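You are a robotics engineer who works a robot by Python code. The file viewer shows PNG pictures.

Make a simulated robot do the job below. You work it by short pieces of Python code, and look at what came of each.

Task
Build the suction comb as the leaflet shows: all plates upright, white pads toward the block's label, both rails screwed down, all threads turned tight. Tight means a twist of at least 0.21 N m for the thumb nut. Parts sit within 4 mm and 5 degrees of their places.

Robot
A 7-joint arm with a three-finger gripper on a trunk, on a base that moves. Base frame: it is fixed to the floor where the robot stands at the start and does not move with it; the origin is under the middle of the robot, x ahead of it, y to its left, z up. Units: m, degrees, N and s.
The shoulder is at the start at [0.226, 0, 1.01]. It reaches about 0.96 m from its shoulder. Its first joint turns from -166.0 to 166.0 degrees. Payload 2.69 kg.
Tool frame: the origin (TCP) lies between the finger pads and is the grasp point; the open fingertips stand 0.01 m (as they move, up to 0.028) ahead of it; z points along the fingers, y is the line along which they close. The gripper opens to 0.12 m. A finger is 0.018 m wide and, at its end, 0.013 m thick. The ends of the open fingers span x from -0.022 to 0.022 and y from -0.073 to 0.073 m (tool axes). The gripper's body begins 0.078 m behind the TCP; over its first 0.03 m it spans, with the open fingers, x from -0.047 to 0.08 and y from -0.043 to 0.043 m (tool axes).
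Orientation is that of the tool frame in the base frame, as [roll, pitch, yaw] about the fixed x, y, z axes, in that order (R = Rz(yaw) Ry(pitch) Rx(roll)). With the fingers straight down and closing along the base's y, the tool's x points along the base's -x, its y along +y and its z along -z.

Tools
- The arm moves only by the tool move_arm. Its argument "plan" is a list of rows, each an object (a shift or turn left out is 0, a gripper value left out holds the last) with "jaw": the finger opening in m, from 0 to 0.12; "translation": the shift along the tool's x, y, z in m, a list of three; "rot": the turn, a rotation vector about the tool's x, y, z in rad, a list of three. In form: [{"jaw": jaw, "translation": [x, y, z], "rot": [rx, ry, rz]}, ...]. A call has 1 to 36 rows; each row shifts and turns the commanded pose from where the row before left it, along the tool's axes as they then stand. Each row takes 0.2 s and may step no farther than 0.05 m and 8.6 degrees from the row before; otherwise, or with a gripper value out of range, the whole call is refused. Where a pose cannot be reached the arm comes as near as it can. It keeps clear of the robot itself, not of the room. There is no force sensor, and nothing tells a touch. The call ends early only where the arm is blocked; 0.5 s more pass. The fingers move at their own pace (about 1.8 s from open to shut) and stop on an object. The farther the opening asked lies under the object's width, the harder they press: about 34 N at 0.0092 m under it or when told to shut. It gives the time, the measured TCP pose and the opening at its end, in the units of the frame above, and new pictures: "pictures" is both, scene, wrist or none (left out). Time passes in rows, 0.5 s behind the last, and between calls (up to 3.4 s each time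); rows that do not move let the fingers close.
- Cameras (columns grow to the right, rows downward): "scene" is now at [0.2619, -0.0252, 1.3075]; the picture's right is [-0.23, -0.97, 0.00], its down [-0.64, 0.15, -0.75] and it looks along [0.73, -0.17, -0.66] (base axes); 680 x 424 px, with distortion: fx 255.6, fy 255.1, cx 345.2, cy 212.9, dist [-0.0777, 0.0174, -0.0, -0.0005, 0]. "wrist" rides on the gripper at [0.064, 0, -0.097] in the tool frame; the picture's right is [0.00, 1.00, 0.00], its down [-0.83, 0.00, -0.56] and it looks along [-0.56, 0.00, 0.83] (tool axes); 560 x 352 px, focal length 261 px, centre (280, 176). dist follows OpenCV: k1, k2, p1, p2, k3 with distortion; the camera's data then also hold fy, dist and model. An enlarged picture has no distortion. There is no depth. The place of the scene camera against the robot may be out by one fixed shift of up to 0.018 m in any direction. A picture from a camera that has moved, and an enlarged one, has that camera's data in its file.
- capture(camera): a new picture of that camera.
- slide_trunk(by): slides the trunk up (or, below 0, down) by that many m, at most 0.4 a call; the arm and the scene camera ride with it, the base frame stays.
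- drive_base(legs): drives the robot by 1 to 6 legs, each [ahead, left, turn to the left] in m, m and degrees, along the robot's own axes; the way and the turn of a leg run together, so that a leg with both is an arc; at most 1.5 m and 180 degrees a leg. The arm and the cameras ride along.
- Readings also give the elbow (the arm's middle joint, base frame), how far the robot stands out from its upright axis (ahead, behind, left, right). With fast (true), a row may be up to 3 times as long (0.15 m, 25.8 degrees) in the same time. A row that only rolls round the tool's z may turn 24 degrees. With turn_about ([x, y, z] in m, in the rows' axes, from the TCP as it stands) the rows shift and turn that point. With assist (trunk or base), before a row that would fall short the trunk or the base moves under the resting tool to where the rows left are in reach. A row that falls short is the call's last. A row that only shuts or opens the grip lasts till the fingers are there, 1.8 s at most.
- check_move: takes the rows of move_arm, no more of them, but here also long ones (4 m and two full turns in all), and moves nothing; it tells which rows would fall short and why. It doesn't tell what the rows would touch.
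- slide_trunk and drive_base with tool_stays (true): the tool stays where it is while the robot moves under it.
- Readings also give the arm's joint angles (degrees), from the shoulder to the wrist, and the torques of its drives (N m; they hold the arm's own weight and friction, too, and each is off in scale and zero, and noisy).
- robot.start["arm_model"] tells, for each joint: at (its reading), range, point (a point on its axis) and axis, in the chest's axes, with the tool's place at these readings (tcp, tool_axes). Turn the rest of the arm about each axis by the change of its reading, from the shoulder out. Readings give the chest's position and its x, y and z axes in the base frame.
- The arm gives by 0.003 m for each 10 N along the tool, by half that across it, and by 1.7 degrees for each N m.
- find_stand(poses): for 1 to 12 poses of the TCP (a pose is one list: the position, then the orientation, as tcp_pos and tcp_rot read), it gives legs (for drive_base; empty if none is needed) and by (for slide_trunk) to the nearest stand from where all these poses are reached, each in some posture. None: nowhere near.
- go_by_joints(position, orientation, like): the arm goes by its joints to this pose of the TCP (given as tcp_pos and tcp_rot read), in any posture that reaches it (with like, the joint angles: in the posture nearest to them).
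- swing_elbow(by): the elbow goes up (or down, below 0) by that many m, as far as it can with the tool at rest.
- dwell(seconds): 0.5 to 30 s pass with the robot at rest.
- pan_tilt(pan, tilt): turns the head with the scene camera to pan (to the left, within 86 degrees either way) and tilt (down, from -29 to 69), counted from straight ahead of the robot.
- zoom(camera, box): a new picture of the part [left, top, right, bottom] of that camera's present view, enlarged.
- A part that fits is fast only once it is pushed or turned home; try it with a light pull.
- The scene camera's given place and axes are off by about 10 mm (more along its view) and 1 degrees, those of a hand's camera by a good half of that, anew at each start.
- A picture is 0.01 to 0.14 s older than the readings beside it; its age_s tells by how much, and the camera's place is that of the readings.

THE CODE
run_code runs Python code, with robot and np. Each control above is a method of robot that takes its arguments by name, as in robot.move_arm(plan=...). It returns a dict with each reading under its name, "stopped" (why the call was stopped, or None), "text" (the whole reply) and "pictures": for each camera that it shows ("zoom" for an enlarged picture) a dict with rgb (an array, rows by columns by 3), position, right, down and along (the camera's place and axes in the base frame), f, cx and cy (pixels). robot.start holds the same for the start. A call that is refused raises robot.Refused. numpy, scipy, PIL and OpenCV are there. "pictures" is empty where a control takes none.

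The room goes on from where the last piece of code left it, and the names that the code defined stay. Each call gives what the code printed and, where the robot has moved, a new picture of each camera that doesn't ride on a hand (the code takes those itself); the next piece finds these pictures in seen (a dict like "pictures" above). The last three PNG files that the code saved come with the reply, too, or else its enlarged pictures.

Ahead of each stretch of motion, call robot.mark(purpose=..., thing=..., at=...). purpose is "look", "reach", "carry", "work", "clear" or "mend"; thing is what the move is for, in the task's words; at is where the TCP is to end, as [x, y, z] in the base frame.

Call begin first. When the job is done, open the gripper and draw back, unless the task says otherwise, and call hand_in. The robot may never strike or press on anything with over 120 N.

Request:
begin()

```text
The code runs in /workdir/runs/start0.
time: 0.0
tcp_pos: [0.3109, 0.3047, 1.0416]
tcp_rot: [-180.0, 0.0, -180.0]
width: 0.1199
joint angles: [-6.2, 110.3, -54.4, 121.5, -52.7, 106.5, -40.1]
joint torques: [0.31, 10.71, 8.2, -4.87, 0.0, -0.08, -0.17]
elbow: [0.55, 0.0632, 1.1555]
trunk travel left (down, up): [-0.587, 0.026]
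robot x, y, heading: [-0.0001, -0.0034, 0.2]
stands out: [0.626, 0.306, 0.386, 0.306]
chest position: [0.1252, -0.0017, 1.0107]
chest axes: [[1.0, 0.0, 0.0], [0.0, 1.0, 0.0], [0.0, 0.0, 1.0]]
head pan, tilt: [-13.4, 41.5]
at 0 s; pictures: scene
```

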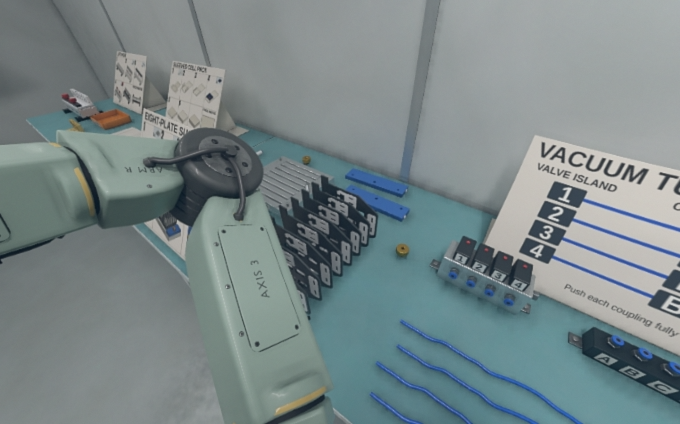

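```python
for k,v in robot.start.items():
    if k!='pictures': print(k, v)
print({k:(v if k!='rgb' else v.shape) for k,v in robot.start['pictures']['scene'].items()})
from PIL import Image
z=robot.zoom(camera='scene', box=[240,130,440,330])
Image.fromarray(z['pictures']['zoom']['rgb']).save('a.png')
print({k:(v if k!='rgb' else v.shape) for k,v in z['pictures']['zoom'].items()})
z=robot.zoom(camera='scene', box=[100,40,260,200])
Image.fromarray(z['pictures']['zoom']['rgb']).save('b.png')
z=robot.capture(camera='wrist')
Image.fromarray(z['pictures']['wrist']['rgb']).save('c.png')
```

```text
stopped None
text time: 0.0
tcp_pos: [0.3109, 0.3047, 1.0416]
tcp_rot: [-180.0, 0.0, -180.0]
width: 0.1199
joint angles: [-6.2, 110.3, -54.4, 121.5, -52.7, 106.5, -40.1]
joint torques: [0.31, 10.71, 8.2, -4.87, 0.0, -0.08, -0.17]
elbow: [0.55, 0.0632, 1.1555]
trunk travel left (down, up): [-0.587, 0.026]
robot x, y, heading: [-0.0001, -0.0034, 0.2]
stands out: [0.626, 0.306, 0.386, 0.306]
chest position: [0.1252, -0.0017, 1.0107]
chest axes: [[1.0, 0.0, 0.0], [0.0, 1.0, 0.0], [0.0, 0.0, 1.0]]
head pan, tilt: [-13.4, 41.5]
time 0.0
tcp_pos [0.3109, 0.3047, 1.0416]
tcp_rot [-180.0, 0.0, -180.0]
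width 0.1199
joint angles [-6.2, 110.3, -54.4, 121.5, -52.7, 106.5, -40.1]
joint torques [0.31, 10.71, 8.2, -4.87, 0.0, -0.08, -0.17]
elbow [0.55, 0.0632, 1.1555]
trunk travel left (down, up) [-0.587, 0.026]
robot x, y, heading [-0.0001, -0.0034, 0.2]
stands out [0.626, 0.306, 0.386, 0.306]
chest position [0.1252, -0.0017, 1.0107]
chest axes [[1.0, 0.0, 0.0], [0.0, 1.0, 0.0], [0.0, 0.0, 1.0]]
head pan, tilt [-13.4, 41.5]
arm_model {'at': [-6.21, 110.28, -54.42, 121.46, -52.73, 106.54, -40.15], 'range': [[-164.0, 164.0], [-66.0, 124.0], [-147.0, 147.0], [2.0, 147.0], [-164.0, 164.0], [-115.0, 115.0], [-172.0, 172.0]], 'point': [[0.1, 0.0, 0.1], [0.1, 0.0, 0.0], [0.2007, 0.011, 0.0374], [0.4255, 0.0643, 0.1441], [0.3639, 0.153, 0.1973], [0.1845, 0.3043, 0.267], [0.1845, 0.3043, 0.197]], 'axis': [[0.0, 0.0, -1.0], [0.1082, -0.9941, 0.0], [0.9325, 0.1015, 0.3467], [-0.2173, -0.609, 0.7628], [-0.7328, 0.6181, 0.2847], [-0.6448, -0.7644, -0.0001], [0.0001, 0.0, -1.0]], 'slides': [False, False, False, False, False, False, False], 'tcp': [0.1845, 0.3044, 0.0316], 'tool_axes': [[-1.0, 0.0, -0.0001], [0.0, 1.0, 0.0], [0.0001, 0.0, -1.0]]}
{'position': array([ 0.2619, -0.0252,  1.3075]), 'right': array([-0.2318, -0.9728,  0.    ]), 'down': array([-0.6442,  0.1535, -0.7493]), 'along': array([ 0.7289, -0.1737, -0.6622]), 'f': 255.6, 'cx': 345.2, 'cy': 212.9, 'fy': 255.1, 'dist': array([-0.0777,  0.0174, -0.    , -0.0005,  0.    ]), 'model': 'radial', 'age_s': 0.035, 'rgb': (424, 680, 3)}
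{'position': array([ 0.2619, -0.0252,  1.3075]), 'right': array([-0.2318, -0.9728,  0.    ]), 'down': array([-0.6442,  0.1535, -0.7493]), 'along': array([ 0.7289, -0.1737, -0.6622]), 'f': 526.8, 'cx': 350.9, 'cy': 174.6, 'age_s': 0.035, 'rgb': (423, 680, 3)}
at 0 s; pictures: a.png, b.png, c.png
```

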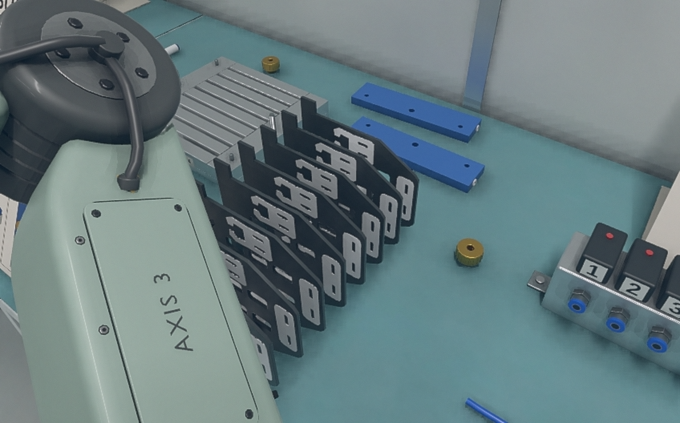

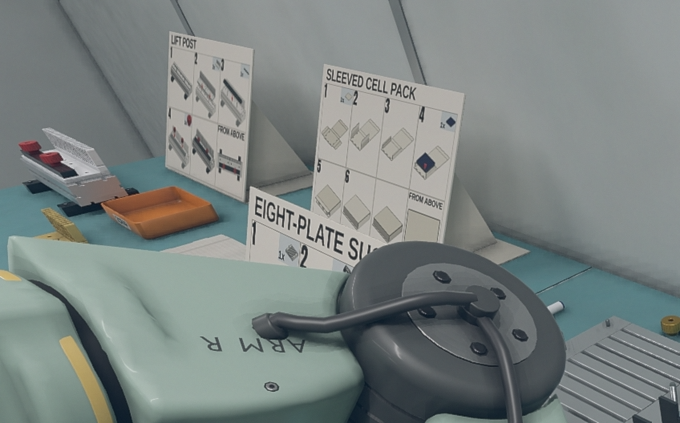

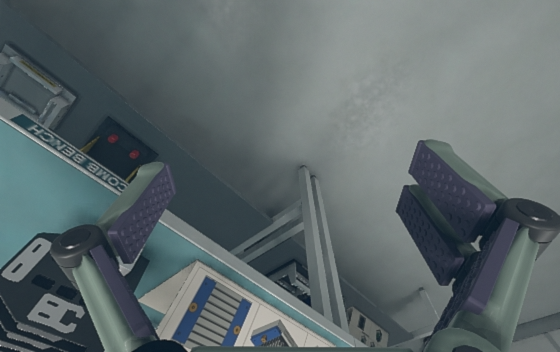

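```python
import cv2, json
from scipy.spatial.transform import Rotation as Rot
np.set_printoptions(precision=4, suppress=True, linewidth=150)
def save(p,name): Image.fromarray(p['rgb']).save(name)
def zoom(cam,box,name=None):
    p=robot.zoom(camera=cam,box=[int(b) for b in box])['pictures']['zoom']
    if name: save(p,name)
    return p
def cap(cam,name=None):
    p=robot.capture(camera=cam)['pictures'][cam]
    if name: save(p,name)
    return p
def ray(p,u,v):
    fx=p['f']; fy=p.get('fy',fx)
    x=(u-p['cx'])/fx; y=(v-p['cy'])/fy
    if 'dist' in p and p['dist'] is not None:
        K=np.array([[fx,0,p['cx']],[0,fy,p['cy']],[0,0,1.]])
        x,y=cv2.undistortPointsIter(np.array([[[u,v]]],float),K,np.array(p['dist'],float),None,None,(3,50,1e-9))[0,0]
    d=x*np.array(p['right'])+y*np.array(p['down'])+np.array(p['along'])
    return np.array(p['position']), d/np.linalg.norm(d)
def onz(p,u,v,z):
    o,d=ray(p,u,v); return o+d*(z-o[2])/d[2]
def proj(p,X):
    X=np.atleast_2d(np.array(X,float))-np.array(p['position'])
    x=X@np.array(p['right']); y=X@np.array(p['down']); z=X@np.array(p['along'])
    x=x/z;y=y/z
    if 'dist' in p and p['dist'] is not None:
        k1,k2,p1,p2,k3=p['dist']; r2=x*x+y*y; s=1+k1*r2+k2*r2*r2+k3*r2**3
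        x,y=x*s+2*p1*x*y+p2*(r2+2*x*x), y*s+p1*(r2+2*y*y)+2*p2*x*y
    return np.stack([p['f']*x+p['cx'],p.get('fy',p['f'])*y+p['cy']],1)
def tri(obs):
    A=np.zeros((3,3));b=np.zeros(3);rs=[]
    for p,u,v in obs:
        o,d=ray(p,u,v);M=np.eye(3)-np.outer(d,d);A+=M;b+=M@o;rs.append((o,M))
    X=np.linalg.solve(A,b)
    return X,[round(float(np.linalg.norm(M@(X-o))),4) for o,M in rs]
s0=cap('scene'); w0=cap('wrist')
print({k:v for k,v in w0.items() if k!='rgb'})
za=zoom('wrist',[120,230,340,352],'a.png')
zb=zoom('wrist',[0,200,180,352],'b.png')
zc=zoom('scene',[100,150,260,290],'c.png')
for z in (0.8,0.85,0.9):
    print(z,[onz(s0,*uv,z) for uv in [(28,121),(186,275),(335,412),(402,252),(306,161),(490,215)]])
    print(z,[onz(w0,*uv,z) for uv in [(0,118),(165,215),(370,348)]])
```

```text
{'position': array([0.2457, 0.3046, 1.14  ]), 'right': array([-0.0043,  1.    ,  0.0003]), 'down': array([0.83  , 0.0034, 0.5578]), 'along': array([ 0.5578,  0.0026, -0.83  ]), 'f': 260.8, 'cx': 280.0, 'cy': 176.0, 'age_s': 0.048}
0.8 [array([2.0525, 1.4712, 0.8   ]), array([0.689 , 0.2677, 0.8   ]), array([ 0.3466, -0.0284,  0.8   ]), array([ 0.6389, -0.265 ,  0.8   ]), array([ 1.1556, -0.0802,  0.8   ]), array([ 0.7088, -0.5852,  0.8   ])]
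0.8 [array([ 0.3803, -0.0772,  0.8   ]), array([0.5571, 0.1052, 0.8   ]), array([1.0579, 0.5621, 0.8   ])]
0.85 [array([1.8761, 1.3238, 0.85  ]), array([0.6469, 0.2388, 0.85  ]), array([ 0.3382, -0.0281,  0.85  ]), array([ 0.6018, -0.2414,  0.85  ]), array([ 1.0675, -0.0748,  0.85  ]), array([ 0.6648, -0.53  ,  0.85  ])]
0.85 [array([ 0.3605, -0.0211,  0.85  ]), array([0.5113, 0.1346, 0.85  ]), array([0.9385, 0.5242, 0.85  ])]
0.9 [array([1.6997, 1.1764, 0.9   ]), array([0.6049, 0.21  , 0.9   ]), array([ 0.3299, -0.0278,  0.9   ]), array([ 0.5646, -0.2178,  0.9   ]), array([ 0.9795, -0.0694,  0.9   ]), array([ 0.6208, -0.4749,  0.9   ])]
0.9 [array([0.3407, 0.0351, 0.9   ]), array([0.4655, 0.1639, 0.9   ]), array([0.819 , 0.4864, 0.9   ])]
at 0 s; pictures: a.png, b.png, c.png
```

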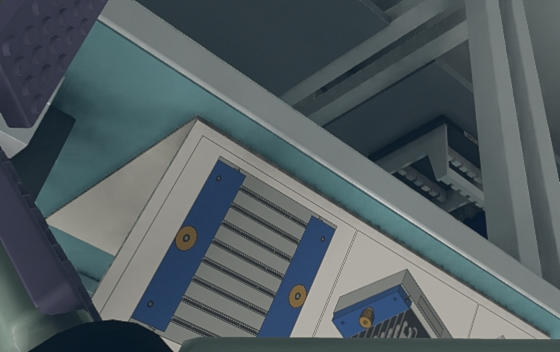

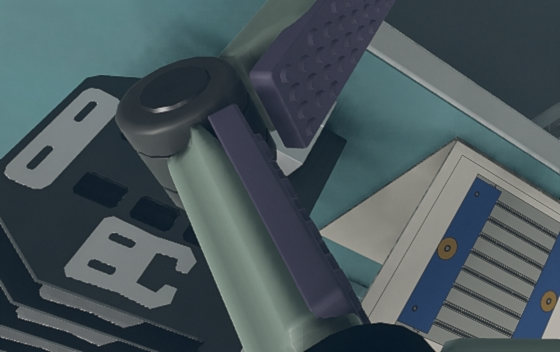

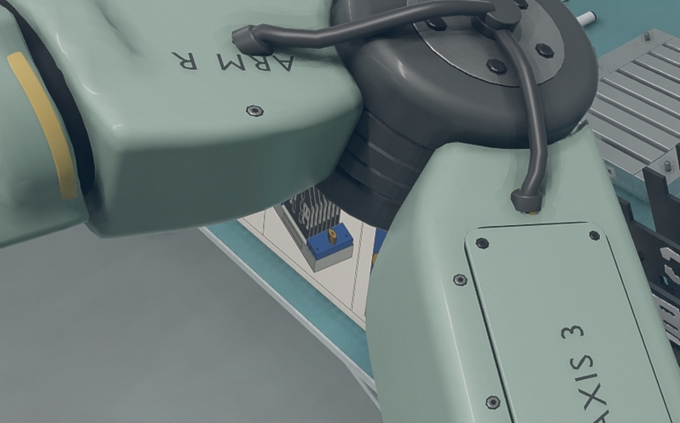

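```python
zs1=zoom('scene',[240,130,440,330]); zs2=zoom('scene',[100,40,260,200])
# table top front edge in both cameras
def edge(zt):
    A=np.array([onz(zc,*uv,zt) for uv in [(205,228),(375,385)]])
    B=np.array([onz(za,*uv,zt) for uv in [(100,22),(557,340)]])
    return A,B
for zt in (0.80,0.82,0.84,0.86):
    A,B=edge(zt); d=B[1]-B[0]; d/=np.linalg.norm(d); n=np.array([d[1],-d[0],0])
    print(zt,np.degrees(np.arctan2(d[1],d[0])),A@n,B@n)
# leaflet's nut in panel
print(tri([(zc,333,238),(za,367,318)]))
zt=0.84
for nm,p,uv in [('leaf br',za,(197,119)),('leaf foot',za,(46,217)),('nut1',zs1,(469,258)),('nut2',zs1,(271,68)),('rail1a',zs1,(352,100)),('rail1b',zs1,(472,138)),('rail2b',zs1,(468,191)),('rod',zs1,(174,50)),('plate8 foot',zs1,(413,222)),('plate2',zs1,(275,385)),('leafbl',zc,(240,222))]:
    print(nm,onz(p,*uv,zt))
a=zoom('scene',[250,140,350,210],'a.png')
b=zoom('scene',[265,190,385,320],'b.png')
c=zoom('scene',[330,160,430,270],'c.png')
```

```text
0.8 38.61217034166702 [0.2038 0.2184] [0.2878 0.2878]
0.82 38.612170341667024 [0.203 0.217] [0.2658 0.2658]
0.84 38.61217034166702 [0.2022 0.2156] [0.2439 0.2439]
0.86 38.61217034166702 [0.2014 0.2142] [0.222 0.222]
(array([0.7549, 0.2735, 0.9028]), [0.0093, 0.0093])
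leaf br [0.6282 0.1599 0.84  ]
leaf foot [0.7491 0.0188 0.84  ]
nut1 [ 0.6061 -0.2452  0.84  ]
nut2 [ 1.0809 -0.0776  0.84  ]
rail1a [ 0.951  -0.1912  0.84  ]
rail1b [ 0.8139 -0.3378  0.84  ]
rail2b [ 0.7102 -0.2879  0.84  ]
rod [1.1864 0.0873 0.84  ]
plate8 foot [ 0.6743 -0.2011  0.84  ]
plate2 [ 0.5075 -0.0117  0.84  ]
leafbl [0.8602 0.3986 0.84  ]
at 0 s; pictures: a.png, b.png, c.png
```

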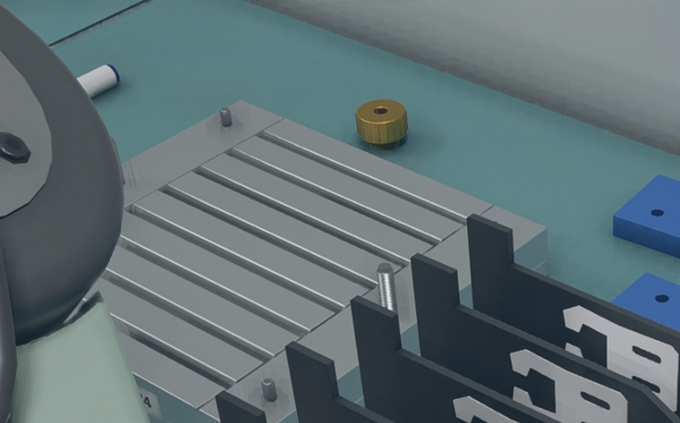

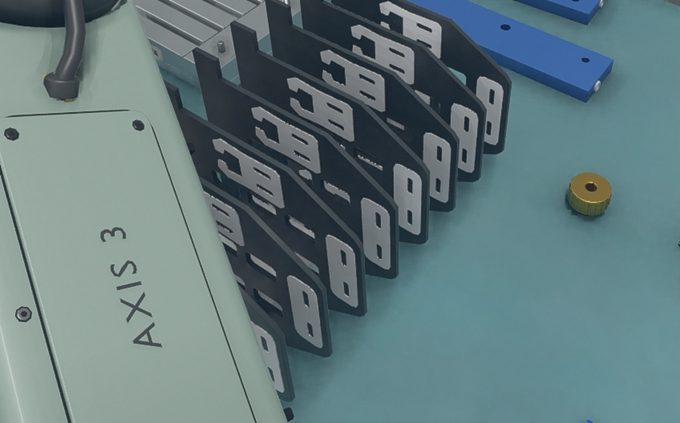

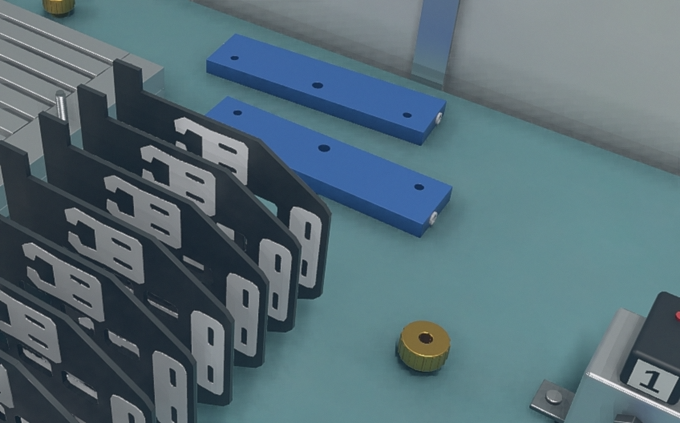

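```python
AM=robot.start['arm_model']
QAT=np.array(AM['at']); QR=np.array(AM['range']); PT=np.array(AM['point']); AX=np.array(AM['axis']); AX/=np.linalg.norm(AX,axis=1)[:,None]
TCP0=np.array(AM['tcp']); RT0=Rot.from_matrix(np.array(AM['tool_axes']).T).as_matrix()
def rotm(a,ang):
    K=np.array([[0,-a[2],a[1]],[a[2],0,-a[0]],[-a[1],a[0],0]]); return np.eye(3)+np.sin(ang)*K+(1-np.cos(ang))*K@K
def fk(q):
    R=np.eye(3);t=np.zeros(3);pts=[];axs=[]
    for i in range(7):
        pts.append(R@PT[i]+t); axs.append(R@AX[i])
        Ri=rotm(AX[i],np.radians(q[i]-QAT[i])); t=R@(PT[i]-Ri@PT[i])+t; R=R@Ri
    return R@TCP0+t,R@RT0,np.array(pts),np.array(axs)
def RPY(r): return Rot.from_euler('xyz',r,degrees=True).as_matrix()
def toRPY(R): return Rot.from_matrix(R).as_euler('xyz',degrees=True)
class S: pass
st=S(); st.p=np.array(robot.start['tcp_pos']); st.R=RPY(robot.start['tcp_rot']); st.last=robot.start; st.jaw=0.12
def rows_from(poses,p=None,R=None):
    p=st.p.copy() if p is None else p; R=st.R.copy() if R is None else R; rows=[]
    for P,Q,j in poses:
        r={'translation':[float(x) for x in R.T@(P-p)],'rot':[float(x) for x in Rot.from_matrix(R.T@Q).as_rotvec()]}
        if j is not None: r['jaw']=float(j)
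        rows.append(r); p=P;R=Q
    return rows
def seg(p0,R0,p1,R1,jaw=None,step=0.04,dstep=7.5,n=None):
    rv=Rot.from_matrix(R0.T@R1).as_rotvec()
    if n is None: n=max(1,int(np.ceil(max(np.linalg.norm(p1-p0)/step,np.degrees(np.linalg.norm(rv))/dstep))))
    return [(p0+(p1-p0)*k/n,R0@Rot.from_rotvec(rv*k/n).as_matrix(),jaw) for k in range(1,n+1)]
def show(r):
    print('t',r['time'],'pos',r['tcp_pos'],'rot',r['tcp_rot'],'w',r['width'],'stop',r['stopped']); print('  q',r['joint angles'],'tau',r['joint torques'],'elb',r['elbow'],'chest',r['chest position'])
def run(poses,pictures='none',**kw):
    rows=rows_from(poses); r=robot.move_arm(plan=rows,pictures=pictures,**kw)
    st.p,st.R=poses[-1][0].copy(),poses[-1][1].copy(); st.last=r
    for _,_,j in poses:
        if j is not None: st.jaw=j
    show(r)
    e=np.array(r['tcp_pos'])-st.p; er=np.degrees(Rot.from_matrix(RPY(r['tcp_rot'])@st.R.T).as_rotvec())
    print('  err mm',np.round(e*1000,1),'deg',np.round(er,2))
    if r['stopped']: print(r['text'])
    return r
def chk(poses):
    r=robot.check_move(plan=rows_from(poses)); print(r['text']); return r
TH=np.radians(40); U=np.array([np.cos(TH),np.sin(TH),0]); V=np.array([np.sin(TH),-np.cos(TH),0]); Z=np.array([0,0,1.])
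def B(u,v,z): return u*U+v*V+z*Z
def uvz(X): X=np.array(X); return np.stack([X@U,X@V,X@Z],-1)
print(tri([(zs2,250,186),(zc,240,222)]))
print(uvz(st.p))
Rl=rotm(Z,np.radians(-35))@rotm(np.array([0,1.,0]),np.radians(-22))@st.R
pl=B(0.64,0.02,1.08)
print(pl,Rl)
path=seg(st.p,st.R,pl,Rl)
print(len(path)); r=chk(path); print(r.keys())
```

```text
(array([ 0.2619, -0.0252,  1.3075]), [0.0, 0.0])
[ 0.434  -0.0336  1.0416]
[0.5031 0.3961 1.08  ] [[-0.7595  0.5736  0.3069]
 [ 0.5318  0.8192 -0.2149]
 [-0.3746 -0.     -0.9272]]
6
would fall short: row 6 (row 6: joint 2, 6 at its end (1 is at the shoulder); short by 0.012 m and 3.0 degrees; another posture of the arm reaches the last pose; with assist the robot looks for a place from which the rows are in reach)
dict_keys(['stopped', 'text', 'would fall short', 'pictures'])
at 0 s; pictures: scene
```

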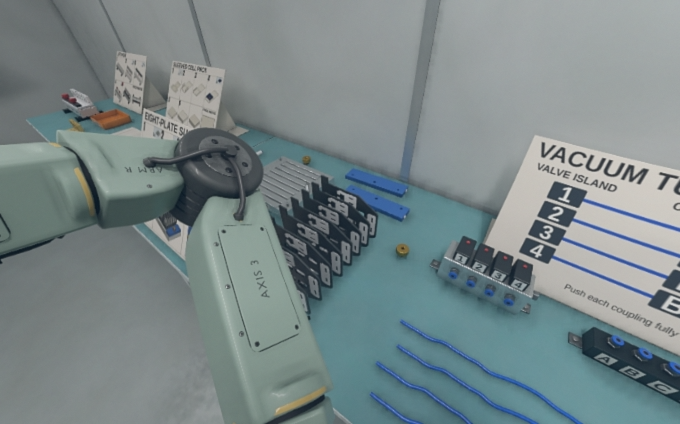

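```python
def chest(r=None):
    r=r or st.last
    return np.array(r['chest position']),np.array(r['chest axes']).T
def ik(P,Q,q0,C=None,iters=60,center=0.0):
    c,A=C or chest()
    Pc=A.T@(P-c);Qc=A.T@Q;q=np.array(q0,float)
    for it in range(iters):
        p,R,pts,axs=fk(q)
        e=np.r_[Pc-p,0.3*Rot.from_matrix(Qc@R.T).as_rotvec()]
        if np.linalg.norm(e)<1e-5: break
        J=np.r_[np.cross(axs,p-pts).T,0.3*axs.T]
        free=np.ones(7,bool)
        for _ in range(3):
            Jf=J*free; dq=np.degrees(Jf.T@np.linalg.solve(Jf@Jf.T+1e-4*np.eye(6),e))
            m=np.abs(dq).max()
            if m>15: dq*=15/m
            bad=((q+dq<QR[:,0])|(q+dq>QR[:,1]))&free&((np.abs(q-QR[:,0])<1e-6)|(np.abs(q-QR[:,1])<1e-6))
            if not bad.any(): break
            free&=~bad
        q=np.clip(q+dq,QR[:,0],QR[:,1])
    p,R,pts,axs=fk(q)
    e=np.r_[Pc-p,0.3*Rot.from_matrix(Qc@R.T).as_rotvec()]
    return q,np.linalg.norm(e),(pts@A.T+c)
for uu,zz,yaw,pit in [(0.64,1.04,-35,-30),(0.68,1.02,-40,-30),(0.68,1.0,-45,-35)]:
    Rl=rotm(Z,np.radians(yaw))@rotm(np.array([0,1.,0]),np.radians(pit))@st.R
    pl=B(uu,0.02,zz); path=seg(st.p,st.R,pl,Rl); q=st.last['joint angles']
    for P,Q,_ in path: q,e,pts=ik(P,Q,q)
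    print(q,e,uvz(pts[[3,5]])); chk(path)
```

```text
[-15.9357 124.     -86.7054  92.3431 -74.5433 115.     -39.7503] 0.003181918675725564 [[ 0.4573  0.2351  1.2138]
 [ 0.6092 -0.0919  1.2424]]
would fall short: row 7 (row 7: joint 2, 6 at its end (1 is at the shoulder); short by 0.006 m and 2.0 degrees; another posture of the arm reaches the last pose; with assist the robot looks for a place from which the rows are in reach)
[-20.9079 121.4929 -92.6383  83.2769 -77.4442 115.     -40.657 ] 1.5880772618764891e-07 [[ 0.4738  0.2134  1.1974]
 [ 0.6595 -0.0959  1.2239]]
every row is in reach
[ -24.9461  122.6757 -100.3049   81.9802  -75.957   115.      -36.1206] 1.978026824602682e-07 [[ 0.4763  0.192   1.1998]
 [ 0.6681 -0.1145  1.1928]]
every row is in reach
at 0 s; pictures: scene
```

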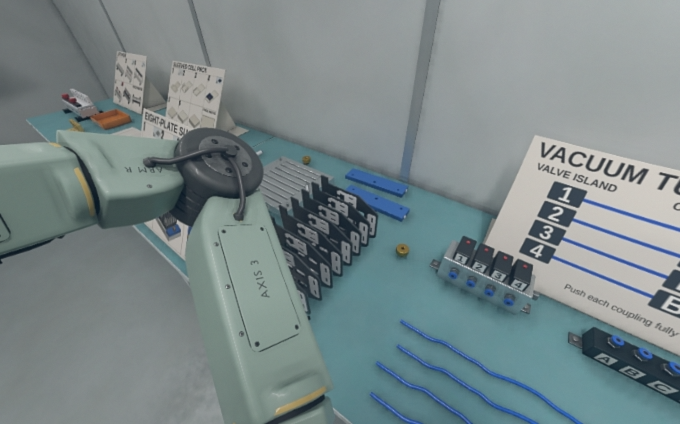

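```python
Rl=rotm(Z,np.radians(-45))@rotm(np.array([0,1.,0]),np.radians(-32))@st.R
pl=B(0.69,0.03,1.0)
robot.mark(purpose='look',thing='leaflet',at=pl.tolist())
r=run(seg(st.p,st.R,pl,Rl),pictures='both')
w1=r['pictures']['wrist']; s1=r['pictures']['scene']
Image.fromarray(w1['rgb'][::-1,::-1]).save('a.png')
```

```text
t 2.1 pos [0.5482, 0.4205, 1.0013] rot [-179.7, 31.9, 135.1] w 0.1199 stop None
  q [-22.0, 120.2, -95.8, 81.3, -78.0, 115.7, -37.6] tau [0.12, 17.67, 8.32, -4.18, -0.53, 0.6, -0.09] elb [0.501, 0.1515, 1.1881] chest [0.1265, -0.0004, 1.0085]
  err mm [ 0.3 -0.   1.3] deg [-0.11  0.25 -0.06]
at 2 s; pictures: scene, a.png
```

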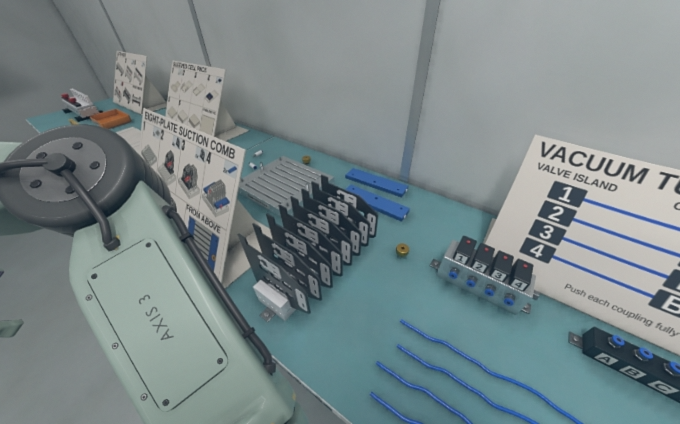

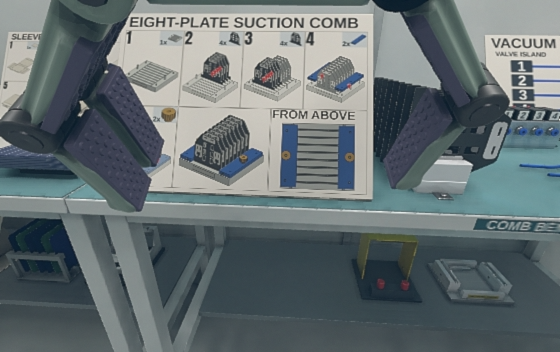

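```python
def zr(box,name,scale=2):
    # box in the 180-deg turned wrist picture
    l,t,r_,b=box
    p=zoom('wrist',[560-r_,352-b,560-l,352-t])
    im=Image.fromarray(p['rgb'][::-1,::-1]); im=im.resize((im.width*scale,im.height*scale),Image.BICUBIC); im.save(name); return p
la=zr([120,25,250,110],'a.png'); lb=zr([238,25,372,110],'b.png'); lc=zr([165,105,300,195],'c.png')
```

```text
at 2 s; pictures: a.png, b.png, c.png
```

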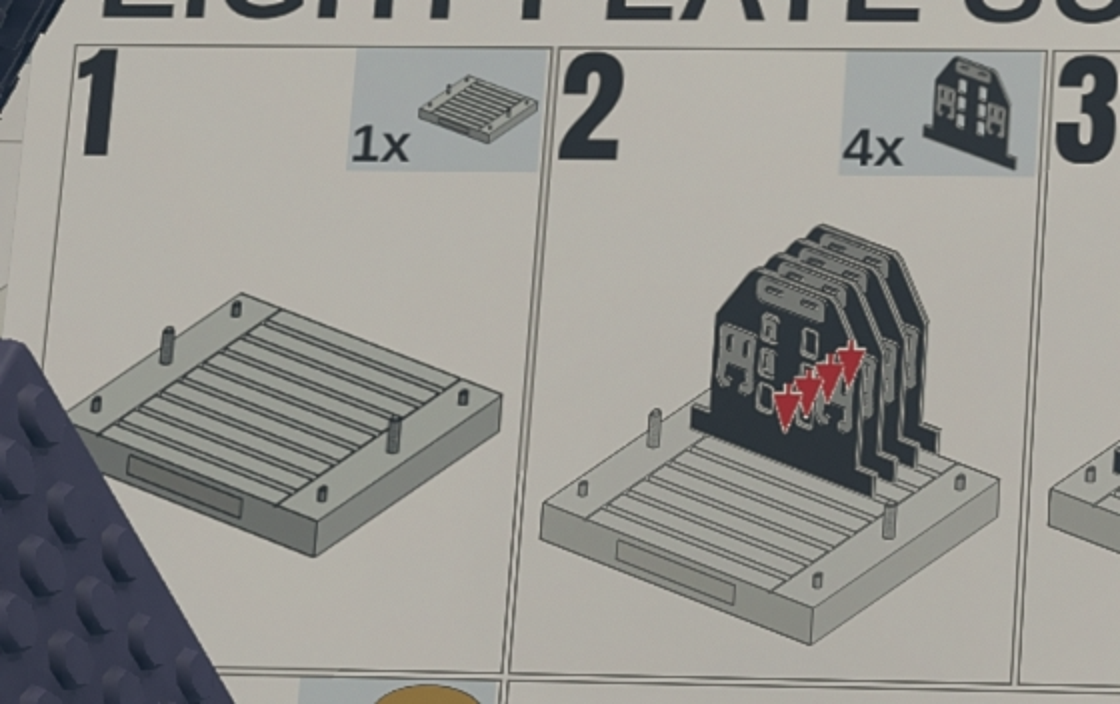

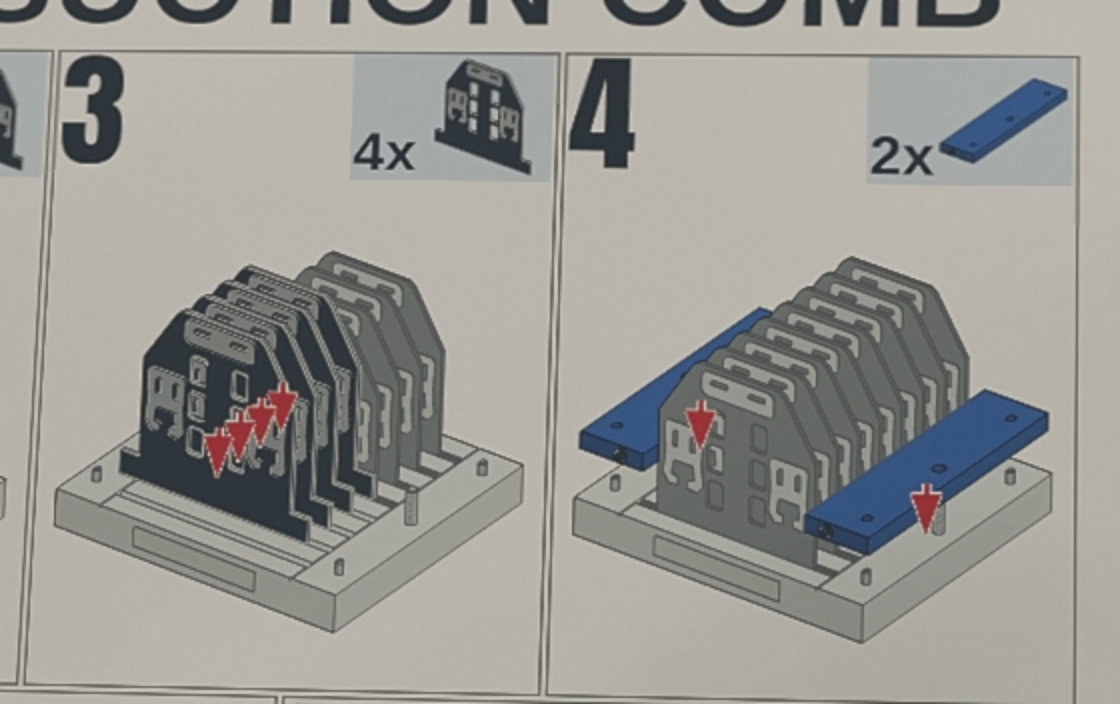

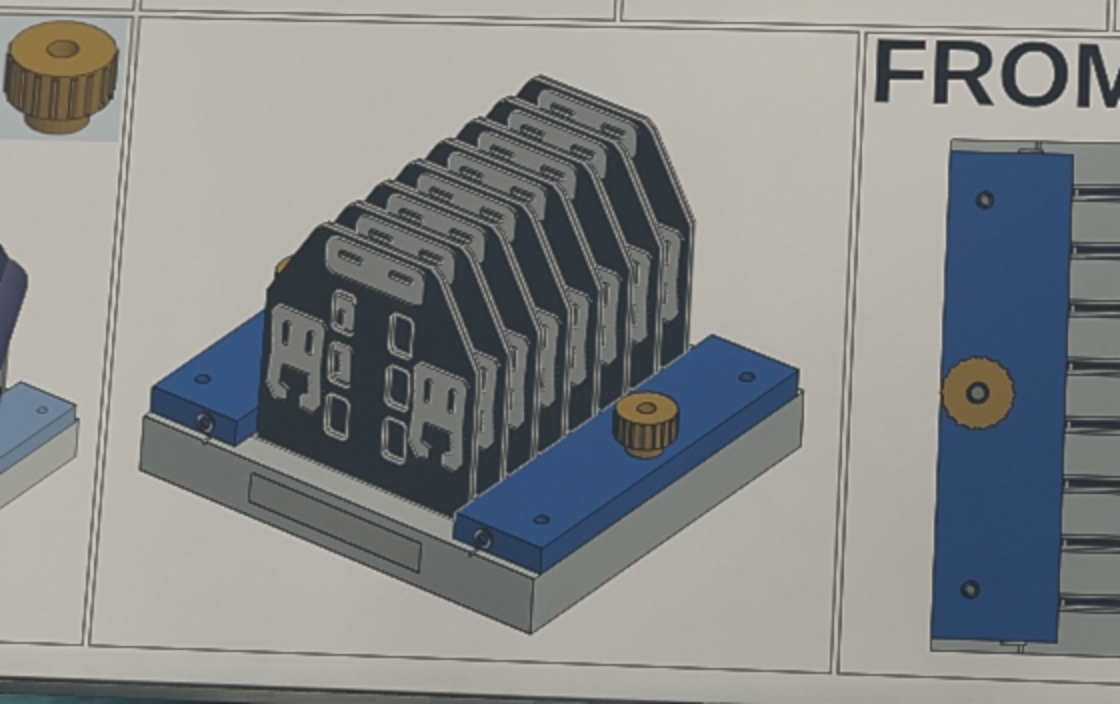

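```python
ld=zr([250,105,380,200],'a.png'); le=zr([90,100,220,200],'b.png'); lf=zr([370,70,540,210],'c.png')
```

```text
at 2 s; pictures: a.png, b.png, c.png
```

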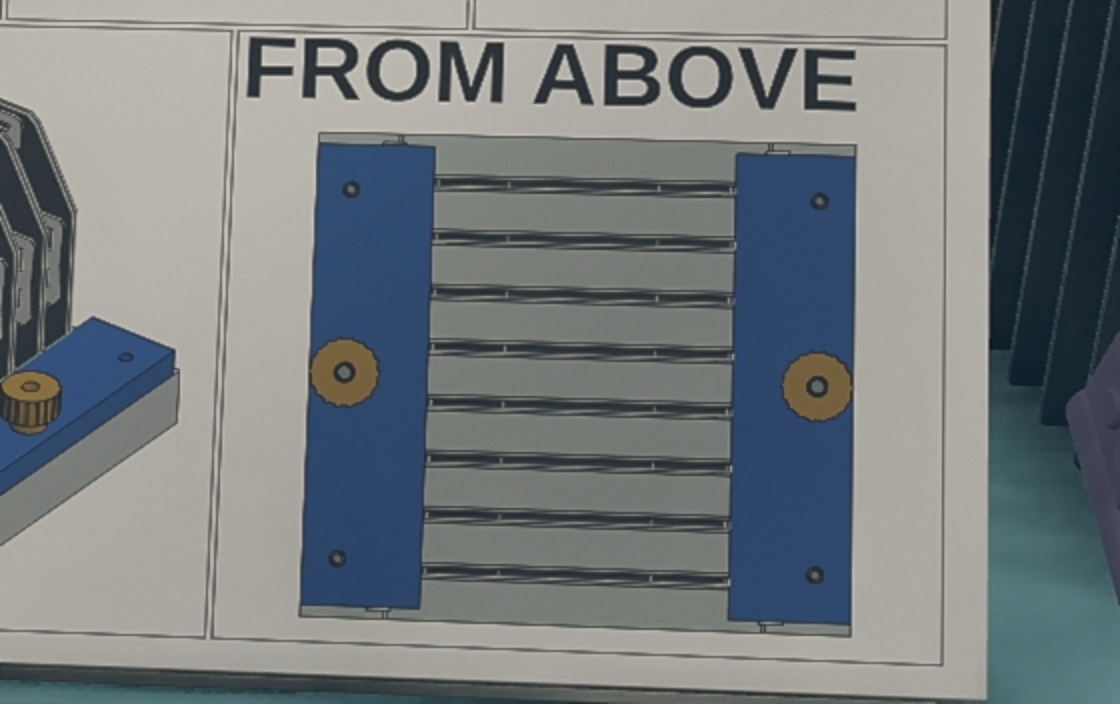

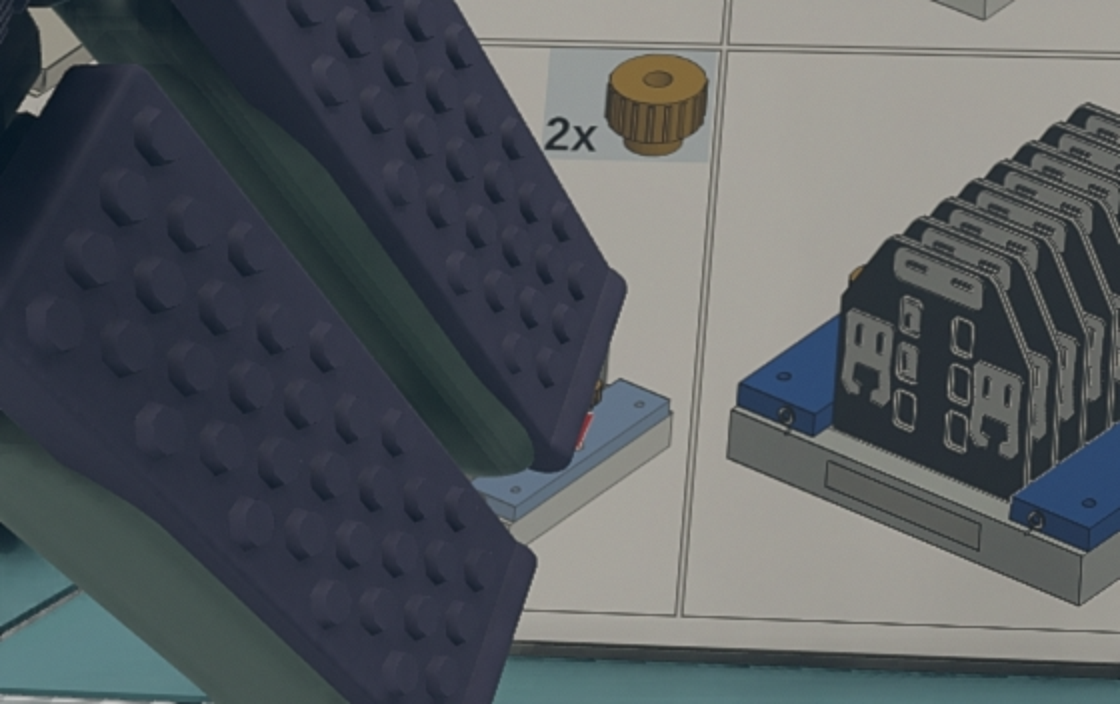

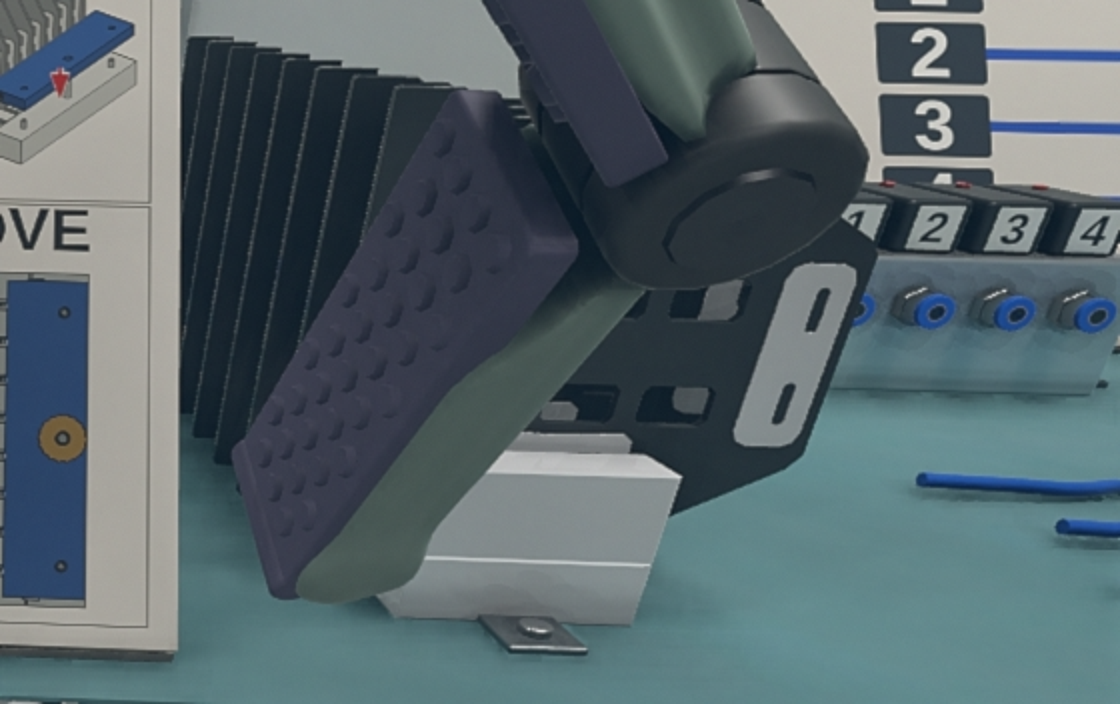

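```python
def zs(box,name,cam='scene',scale=2):
    p=zoom(cam,box); im=Image.fromarray(p['rgb']); im=im.resize((im.width*scale,im.height*scale),Image.BICUBIC); im.save(name); return p
sa=zs([225,140,345,215],'a.png'); sb=zs([230,215,360,330],'b.png'); sc=zs([260,165,390,265],'c.png')
```

```text
at 2 s; pictures: a.png, b.png, c.png
```

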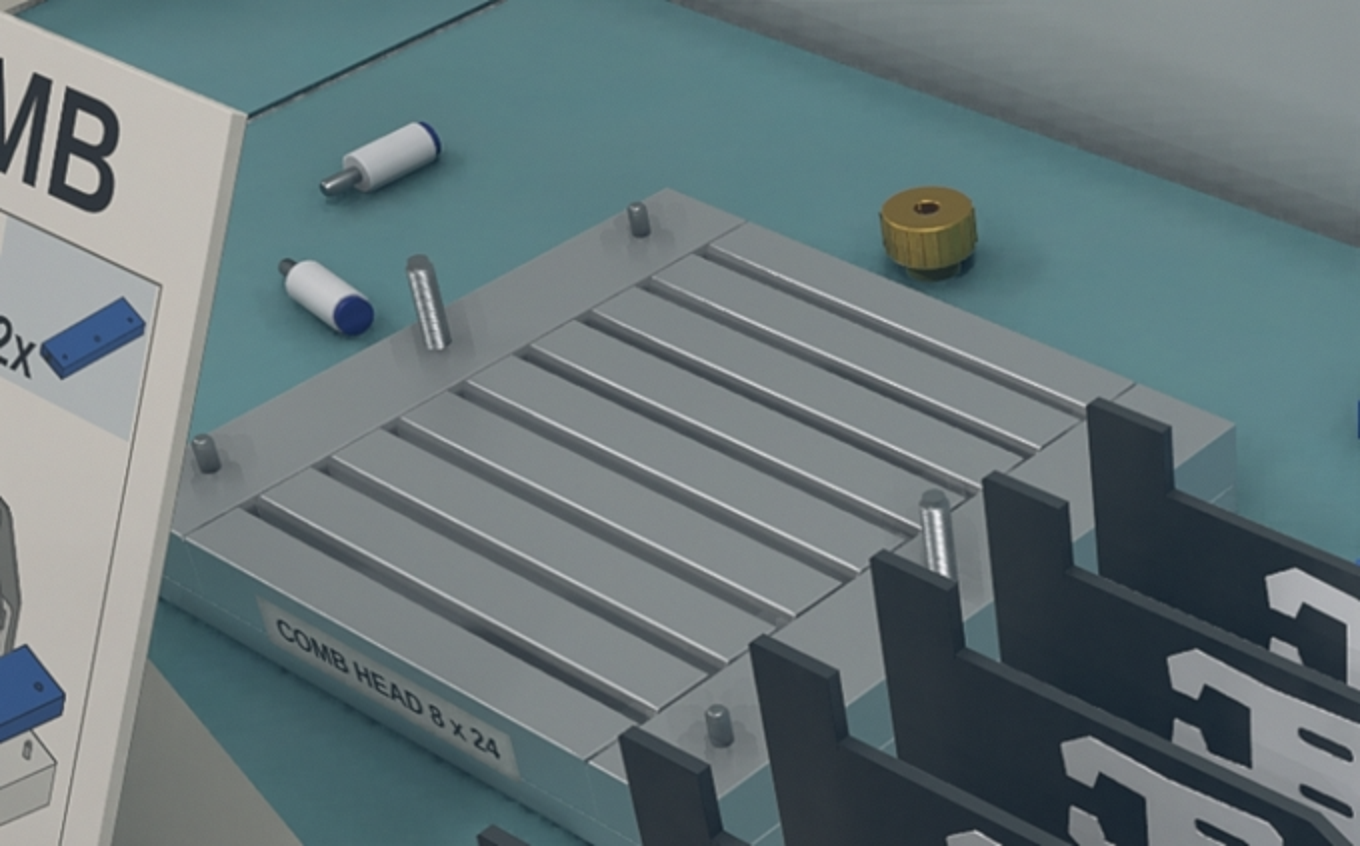

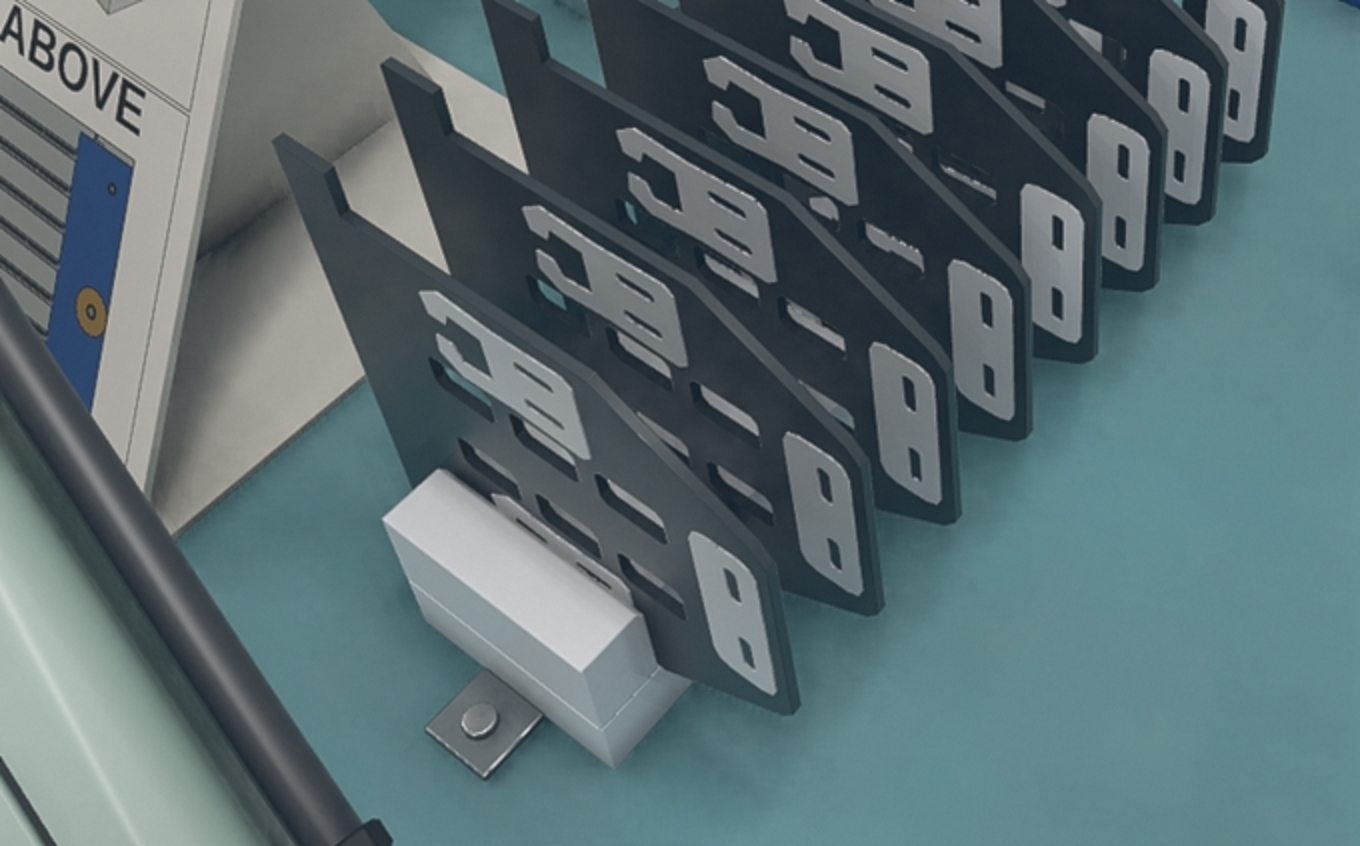

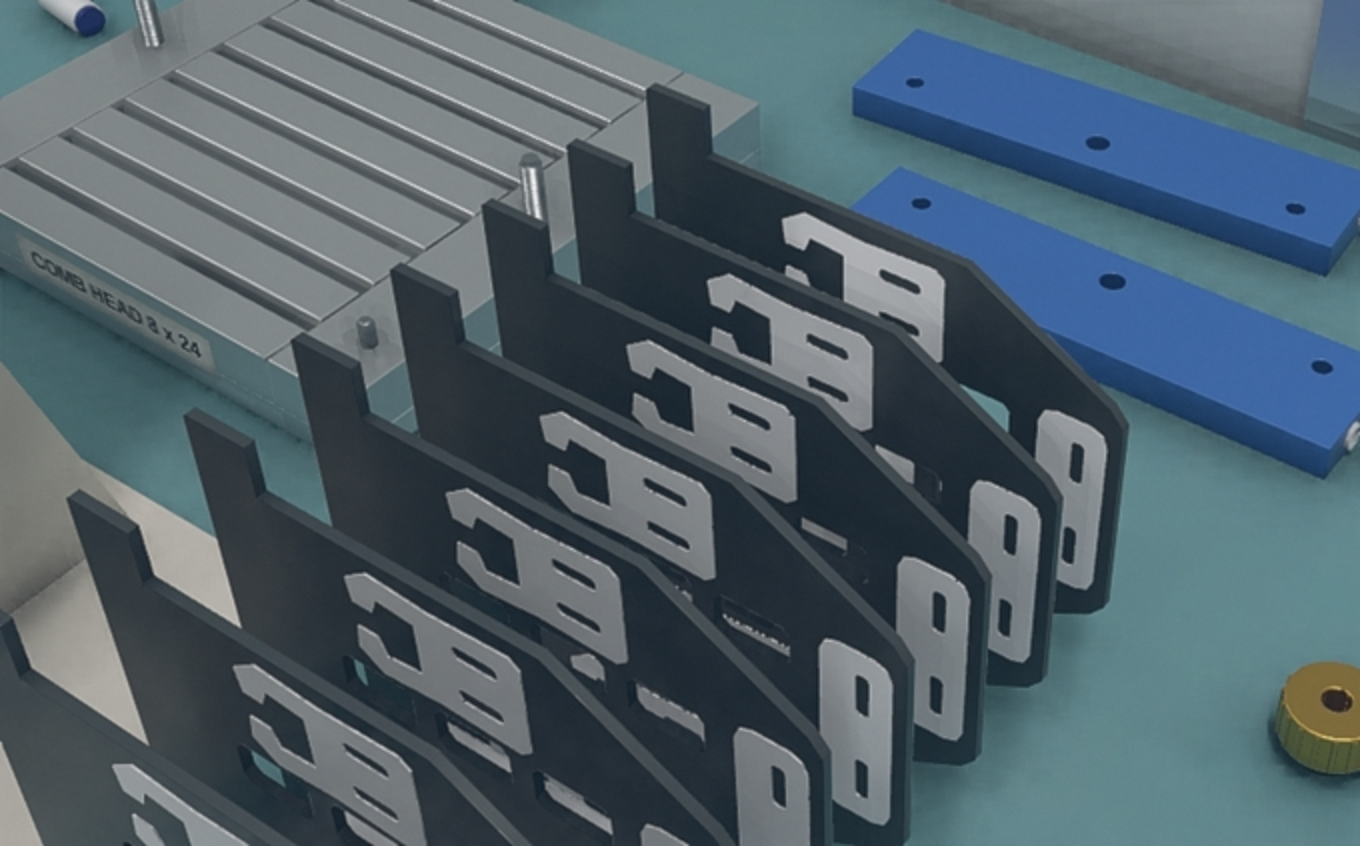

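```python
def o2(p,x,y,s=2): return (p,x/s,y/s)
def of(p,x,y,s=2): H,W=p['rgb'].shape[:2]; return (p,W-x/s,H-y/s)
for nm,a,b in [('screw',(479,720),(535,627)),('rack br',(614,768),(633,625)),('rack tr',(585,672),(681,477)),('tip bot',(788,716),(803,456)),('tip top',(767,567),(877,255)),('ear1',(274,142),(395,88)),('tab corner',(486,779),(588,654)),('tab corner l',(427,731),(510,652))]:
    X,e=tri([o2(sb,*a),of(lf,*b)]); print(nm,uvz(X),e)
# block from scene: slot left ends, find z for pitch 24mm
L=[(243,507),(313,466),(383,427),(451,388),(515,351),(577,315),(637,281),(694,249)]
for zt in (0.87,0.88,0.89,0.90):
    P=np.array([onz(*o2(sa,*l),zt) for l in L]); print(zt,np.linalg.norm(np.diff(P,axis=0),axis=1), np.linalg.norm(P[-1]-P[0])/7)
```

```text
screw [0.4509 0.2925 0.8532] [0.0151, 0.0151]
rack br [0.4144 0.3057 0.8493] [0.0148, 0.0148]
rack tr [0.4145 0.3062 0.8987] [0.0151, 0.0151]
tip bot [0.367  0.3272 0.8997] [0.0151, 0.0151]
tip top [0.3673 0.3286 0.9616] [0.0145, 0.0145]
ear1 [0.5173 0.3218 1.0041] [0.0139, 0.0139]
tab corner [0.4386 0.284  0.8497] [0.0149, 0.0149]
tab corner l [0.4616 0.2831 0.8493] [0.0149, 0.0149]
0.87 [0.0235 0.0238 0.0244 0.0239 0.0241 0.0238 0.0233] 0.023826611822028516
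0.88 [0.023  0.0233 0.0238 0.0234 0.0235 0.0233 0.0227] 0.02328075588108856
0.89 [0.0225 0.0227 0.0233 0.0228 0.023  0.0227 0.0222] 0.02273489994014864
0.9 [0.0219 0.0222 0.0227 0.0223 0.0224 0.0222 0.0217] 0.022189043999208676
at 2 s; pictures: none, as the robot has not moved
```

```python
zb_=0.867
for nm,xy in [('RL corner',(668,188)),('RR corner',(1235,424)),('pin RL',(640,232)),('pin FL',(207,468)),('pin FR',(720,740)),('studL',(437,346)),('seam FL',(185,538)),('seam RL',(745,222)),('seam RR',(1136,384)),('seam FR',(589,763)),('slot1L',L[0]),('slot8L',L[-1])]:
    print(nm,uvz(onz(*o2(sa,*xy),zb_)))
def onplane(p,u,v,n,d):
    o,r_=ray(p,u,v); return o+r_*(d-o@n)/(r_@n)
c=uvz(onz(*o2(sa,437,346),zb_)); print('stud top',uvz(onplane(*o2(sa,417,263),V,c[1])))
c=uvz(onz(*o2(sa,589,763),zb_)); print('front face',uvz(onplane(*o2(sa,594,822),V,c[1])))
c=uvz(onz(*o2(sa,1235,424),zb_)); print('rear right',uvz(onplane(*o2(sa,1231,488),V,c[1])),uvz(onplane(*o2(sa,1229,510),V,c[1])))
zt=0.838
for nm,xy in [('rack br',(614,768)),('rack bl',(422,619)),('rack r far',(692,682)),('leaf',(152,505)),('leaf foot',(178,538))]:
    print(nm,uvz(onz(*o2(sb,*xy),zt)))
for xy in [(853,113),(1327,274),(1326,478)]: print('rail',uvz(onz(*o2(sc,*xy),zt)))
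for xy in [(853,90),(920,30),(1330,248),(914,82),(1098,143),(1296,208),(901,167),(921,203),(1112,281),(1322,367),(1330,447)]: print('rail top',uvz(onz(*o2(sc,*xy),zt+0.014)))
ears=[o2(sb,274,142),o2(sc,68,497),o2(sc,184,416),o2(sc,292,339),o2(sc,391,270),o2(sc,483,205),o2(sc,568,146),o2(sc,647,90)]
for z_ in (0.99,1.0):
    print(uvz([onz(*e,z_) for e in ears]))
```

```text
RL corner [0.8368 0.7004 0.867 ]
RR corner [0.6092 0.7021 0.867 ]
pin RL [0.8233 0.6761 0.867 ]
pin FL [0.8226 0.5167 0.867 ]
pin FR [0.6238 0.5188 0.867 ]
studL [0.8215 0.5955 0.867 ]
seam FL [0.7997 0.4928 0.867 ]
seam RL [0.8017 0.6998 0.867 ]
seam RR [0.6448 0.7013 0.867 ]
seam FR [0.6429 0.4938 0.867 ]
slot1L [0.7992 0.5109 0.867 ]
slot8L [0.8023 0.6788 0.867 ]
stud top [0.8211 0.5955 0.8946]
front face [0.6466 0.4938 0.846 ]
rear right [0.6115 0.7021 0.8444] [0.6126 0.7021 0.8363]
rack br [0.4073 0.2974 0.838 ]
rack bl [0.4815 0.2948 0.838 ]
rack r far [0.4079 0.3265 0.838 ]
leaf [0.5744 0.2711 0.838 ]
leaf foot [0.5586 0.2692 0.838 ]
rail [0.6031 0.7526 0.838 ]
rail [0.4066 0.771  0.838 ]
rail [0.3581 0.6755 0.838 ]
rail top [0.6001 0.7485 0.852 ]
rail top [0.6045 0.7996 0.852 ]
rail top [0.406  0.7675 0.852 ]
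rail top [0.5844 0.7671 0.852 ]
rail top [0.5053 0.7742 0.852 ]
rail top [0.4267 0.7816 0.852 ]
rail top [0.5553 0.7178 0.852 ]
rail top [0.5365 0.7039 0.852 ]
rail top [0.4576 0.7059 0.852 ]
rail top [0.3784 0.7079 0.852 ]
rail top [0.3584 0.6744 0.852 ]
[[0.5129 0.3192 0.99  ]
 [0.5145 0.3519 0.99  ]
 [0.515  0.3839 0.99  ]
 [0.5159 0.4166 0.99  ]
 [0.5164 0.4487 0.99  ]
 [0.5171 0.4811 0.99  ]
 [0.5175 0.513  0.99  ]
 [0.5183 0.5453 0.99  ]]
[[0.5025 0.3151 1.    ]
 [0.5041 0.3467 1.    ]
 [0.5046 0.3777 1.    ]
 [0.5055 0.4094 1.    ]
 [0.5059 0.4405 1.    ]
 [0.5066 0.4719 1.    ]
 [0.507  0.5028 1.    ]
 [0.5077 0.534  1.    ]]
at 2 s; pictures: none, as the robot has not moved
```

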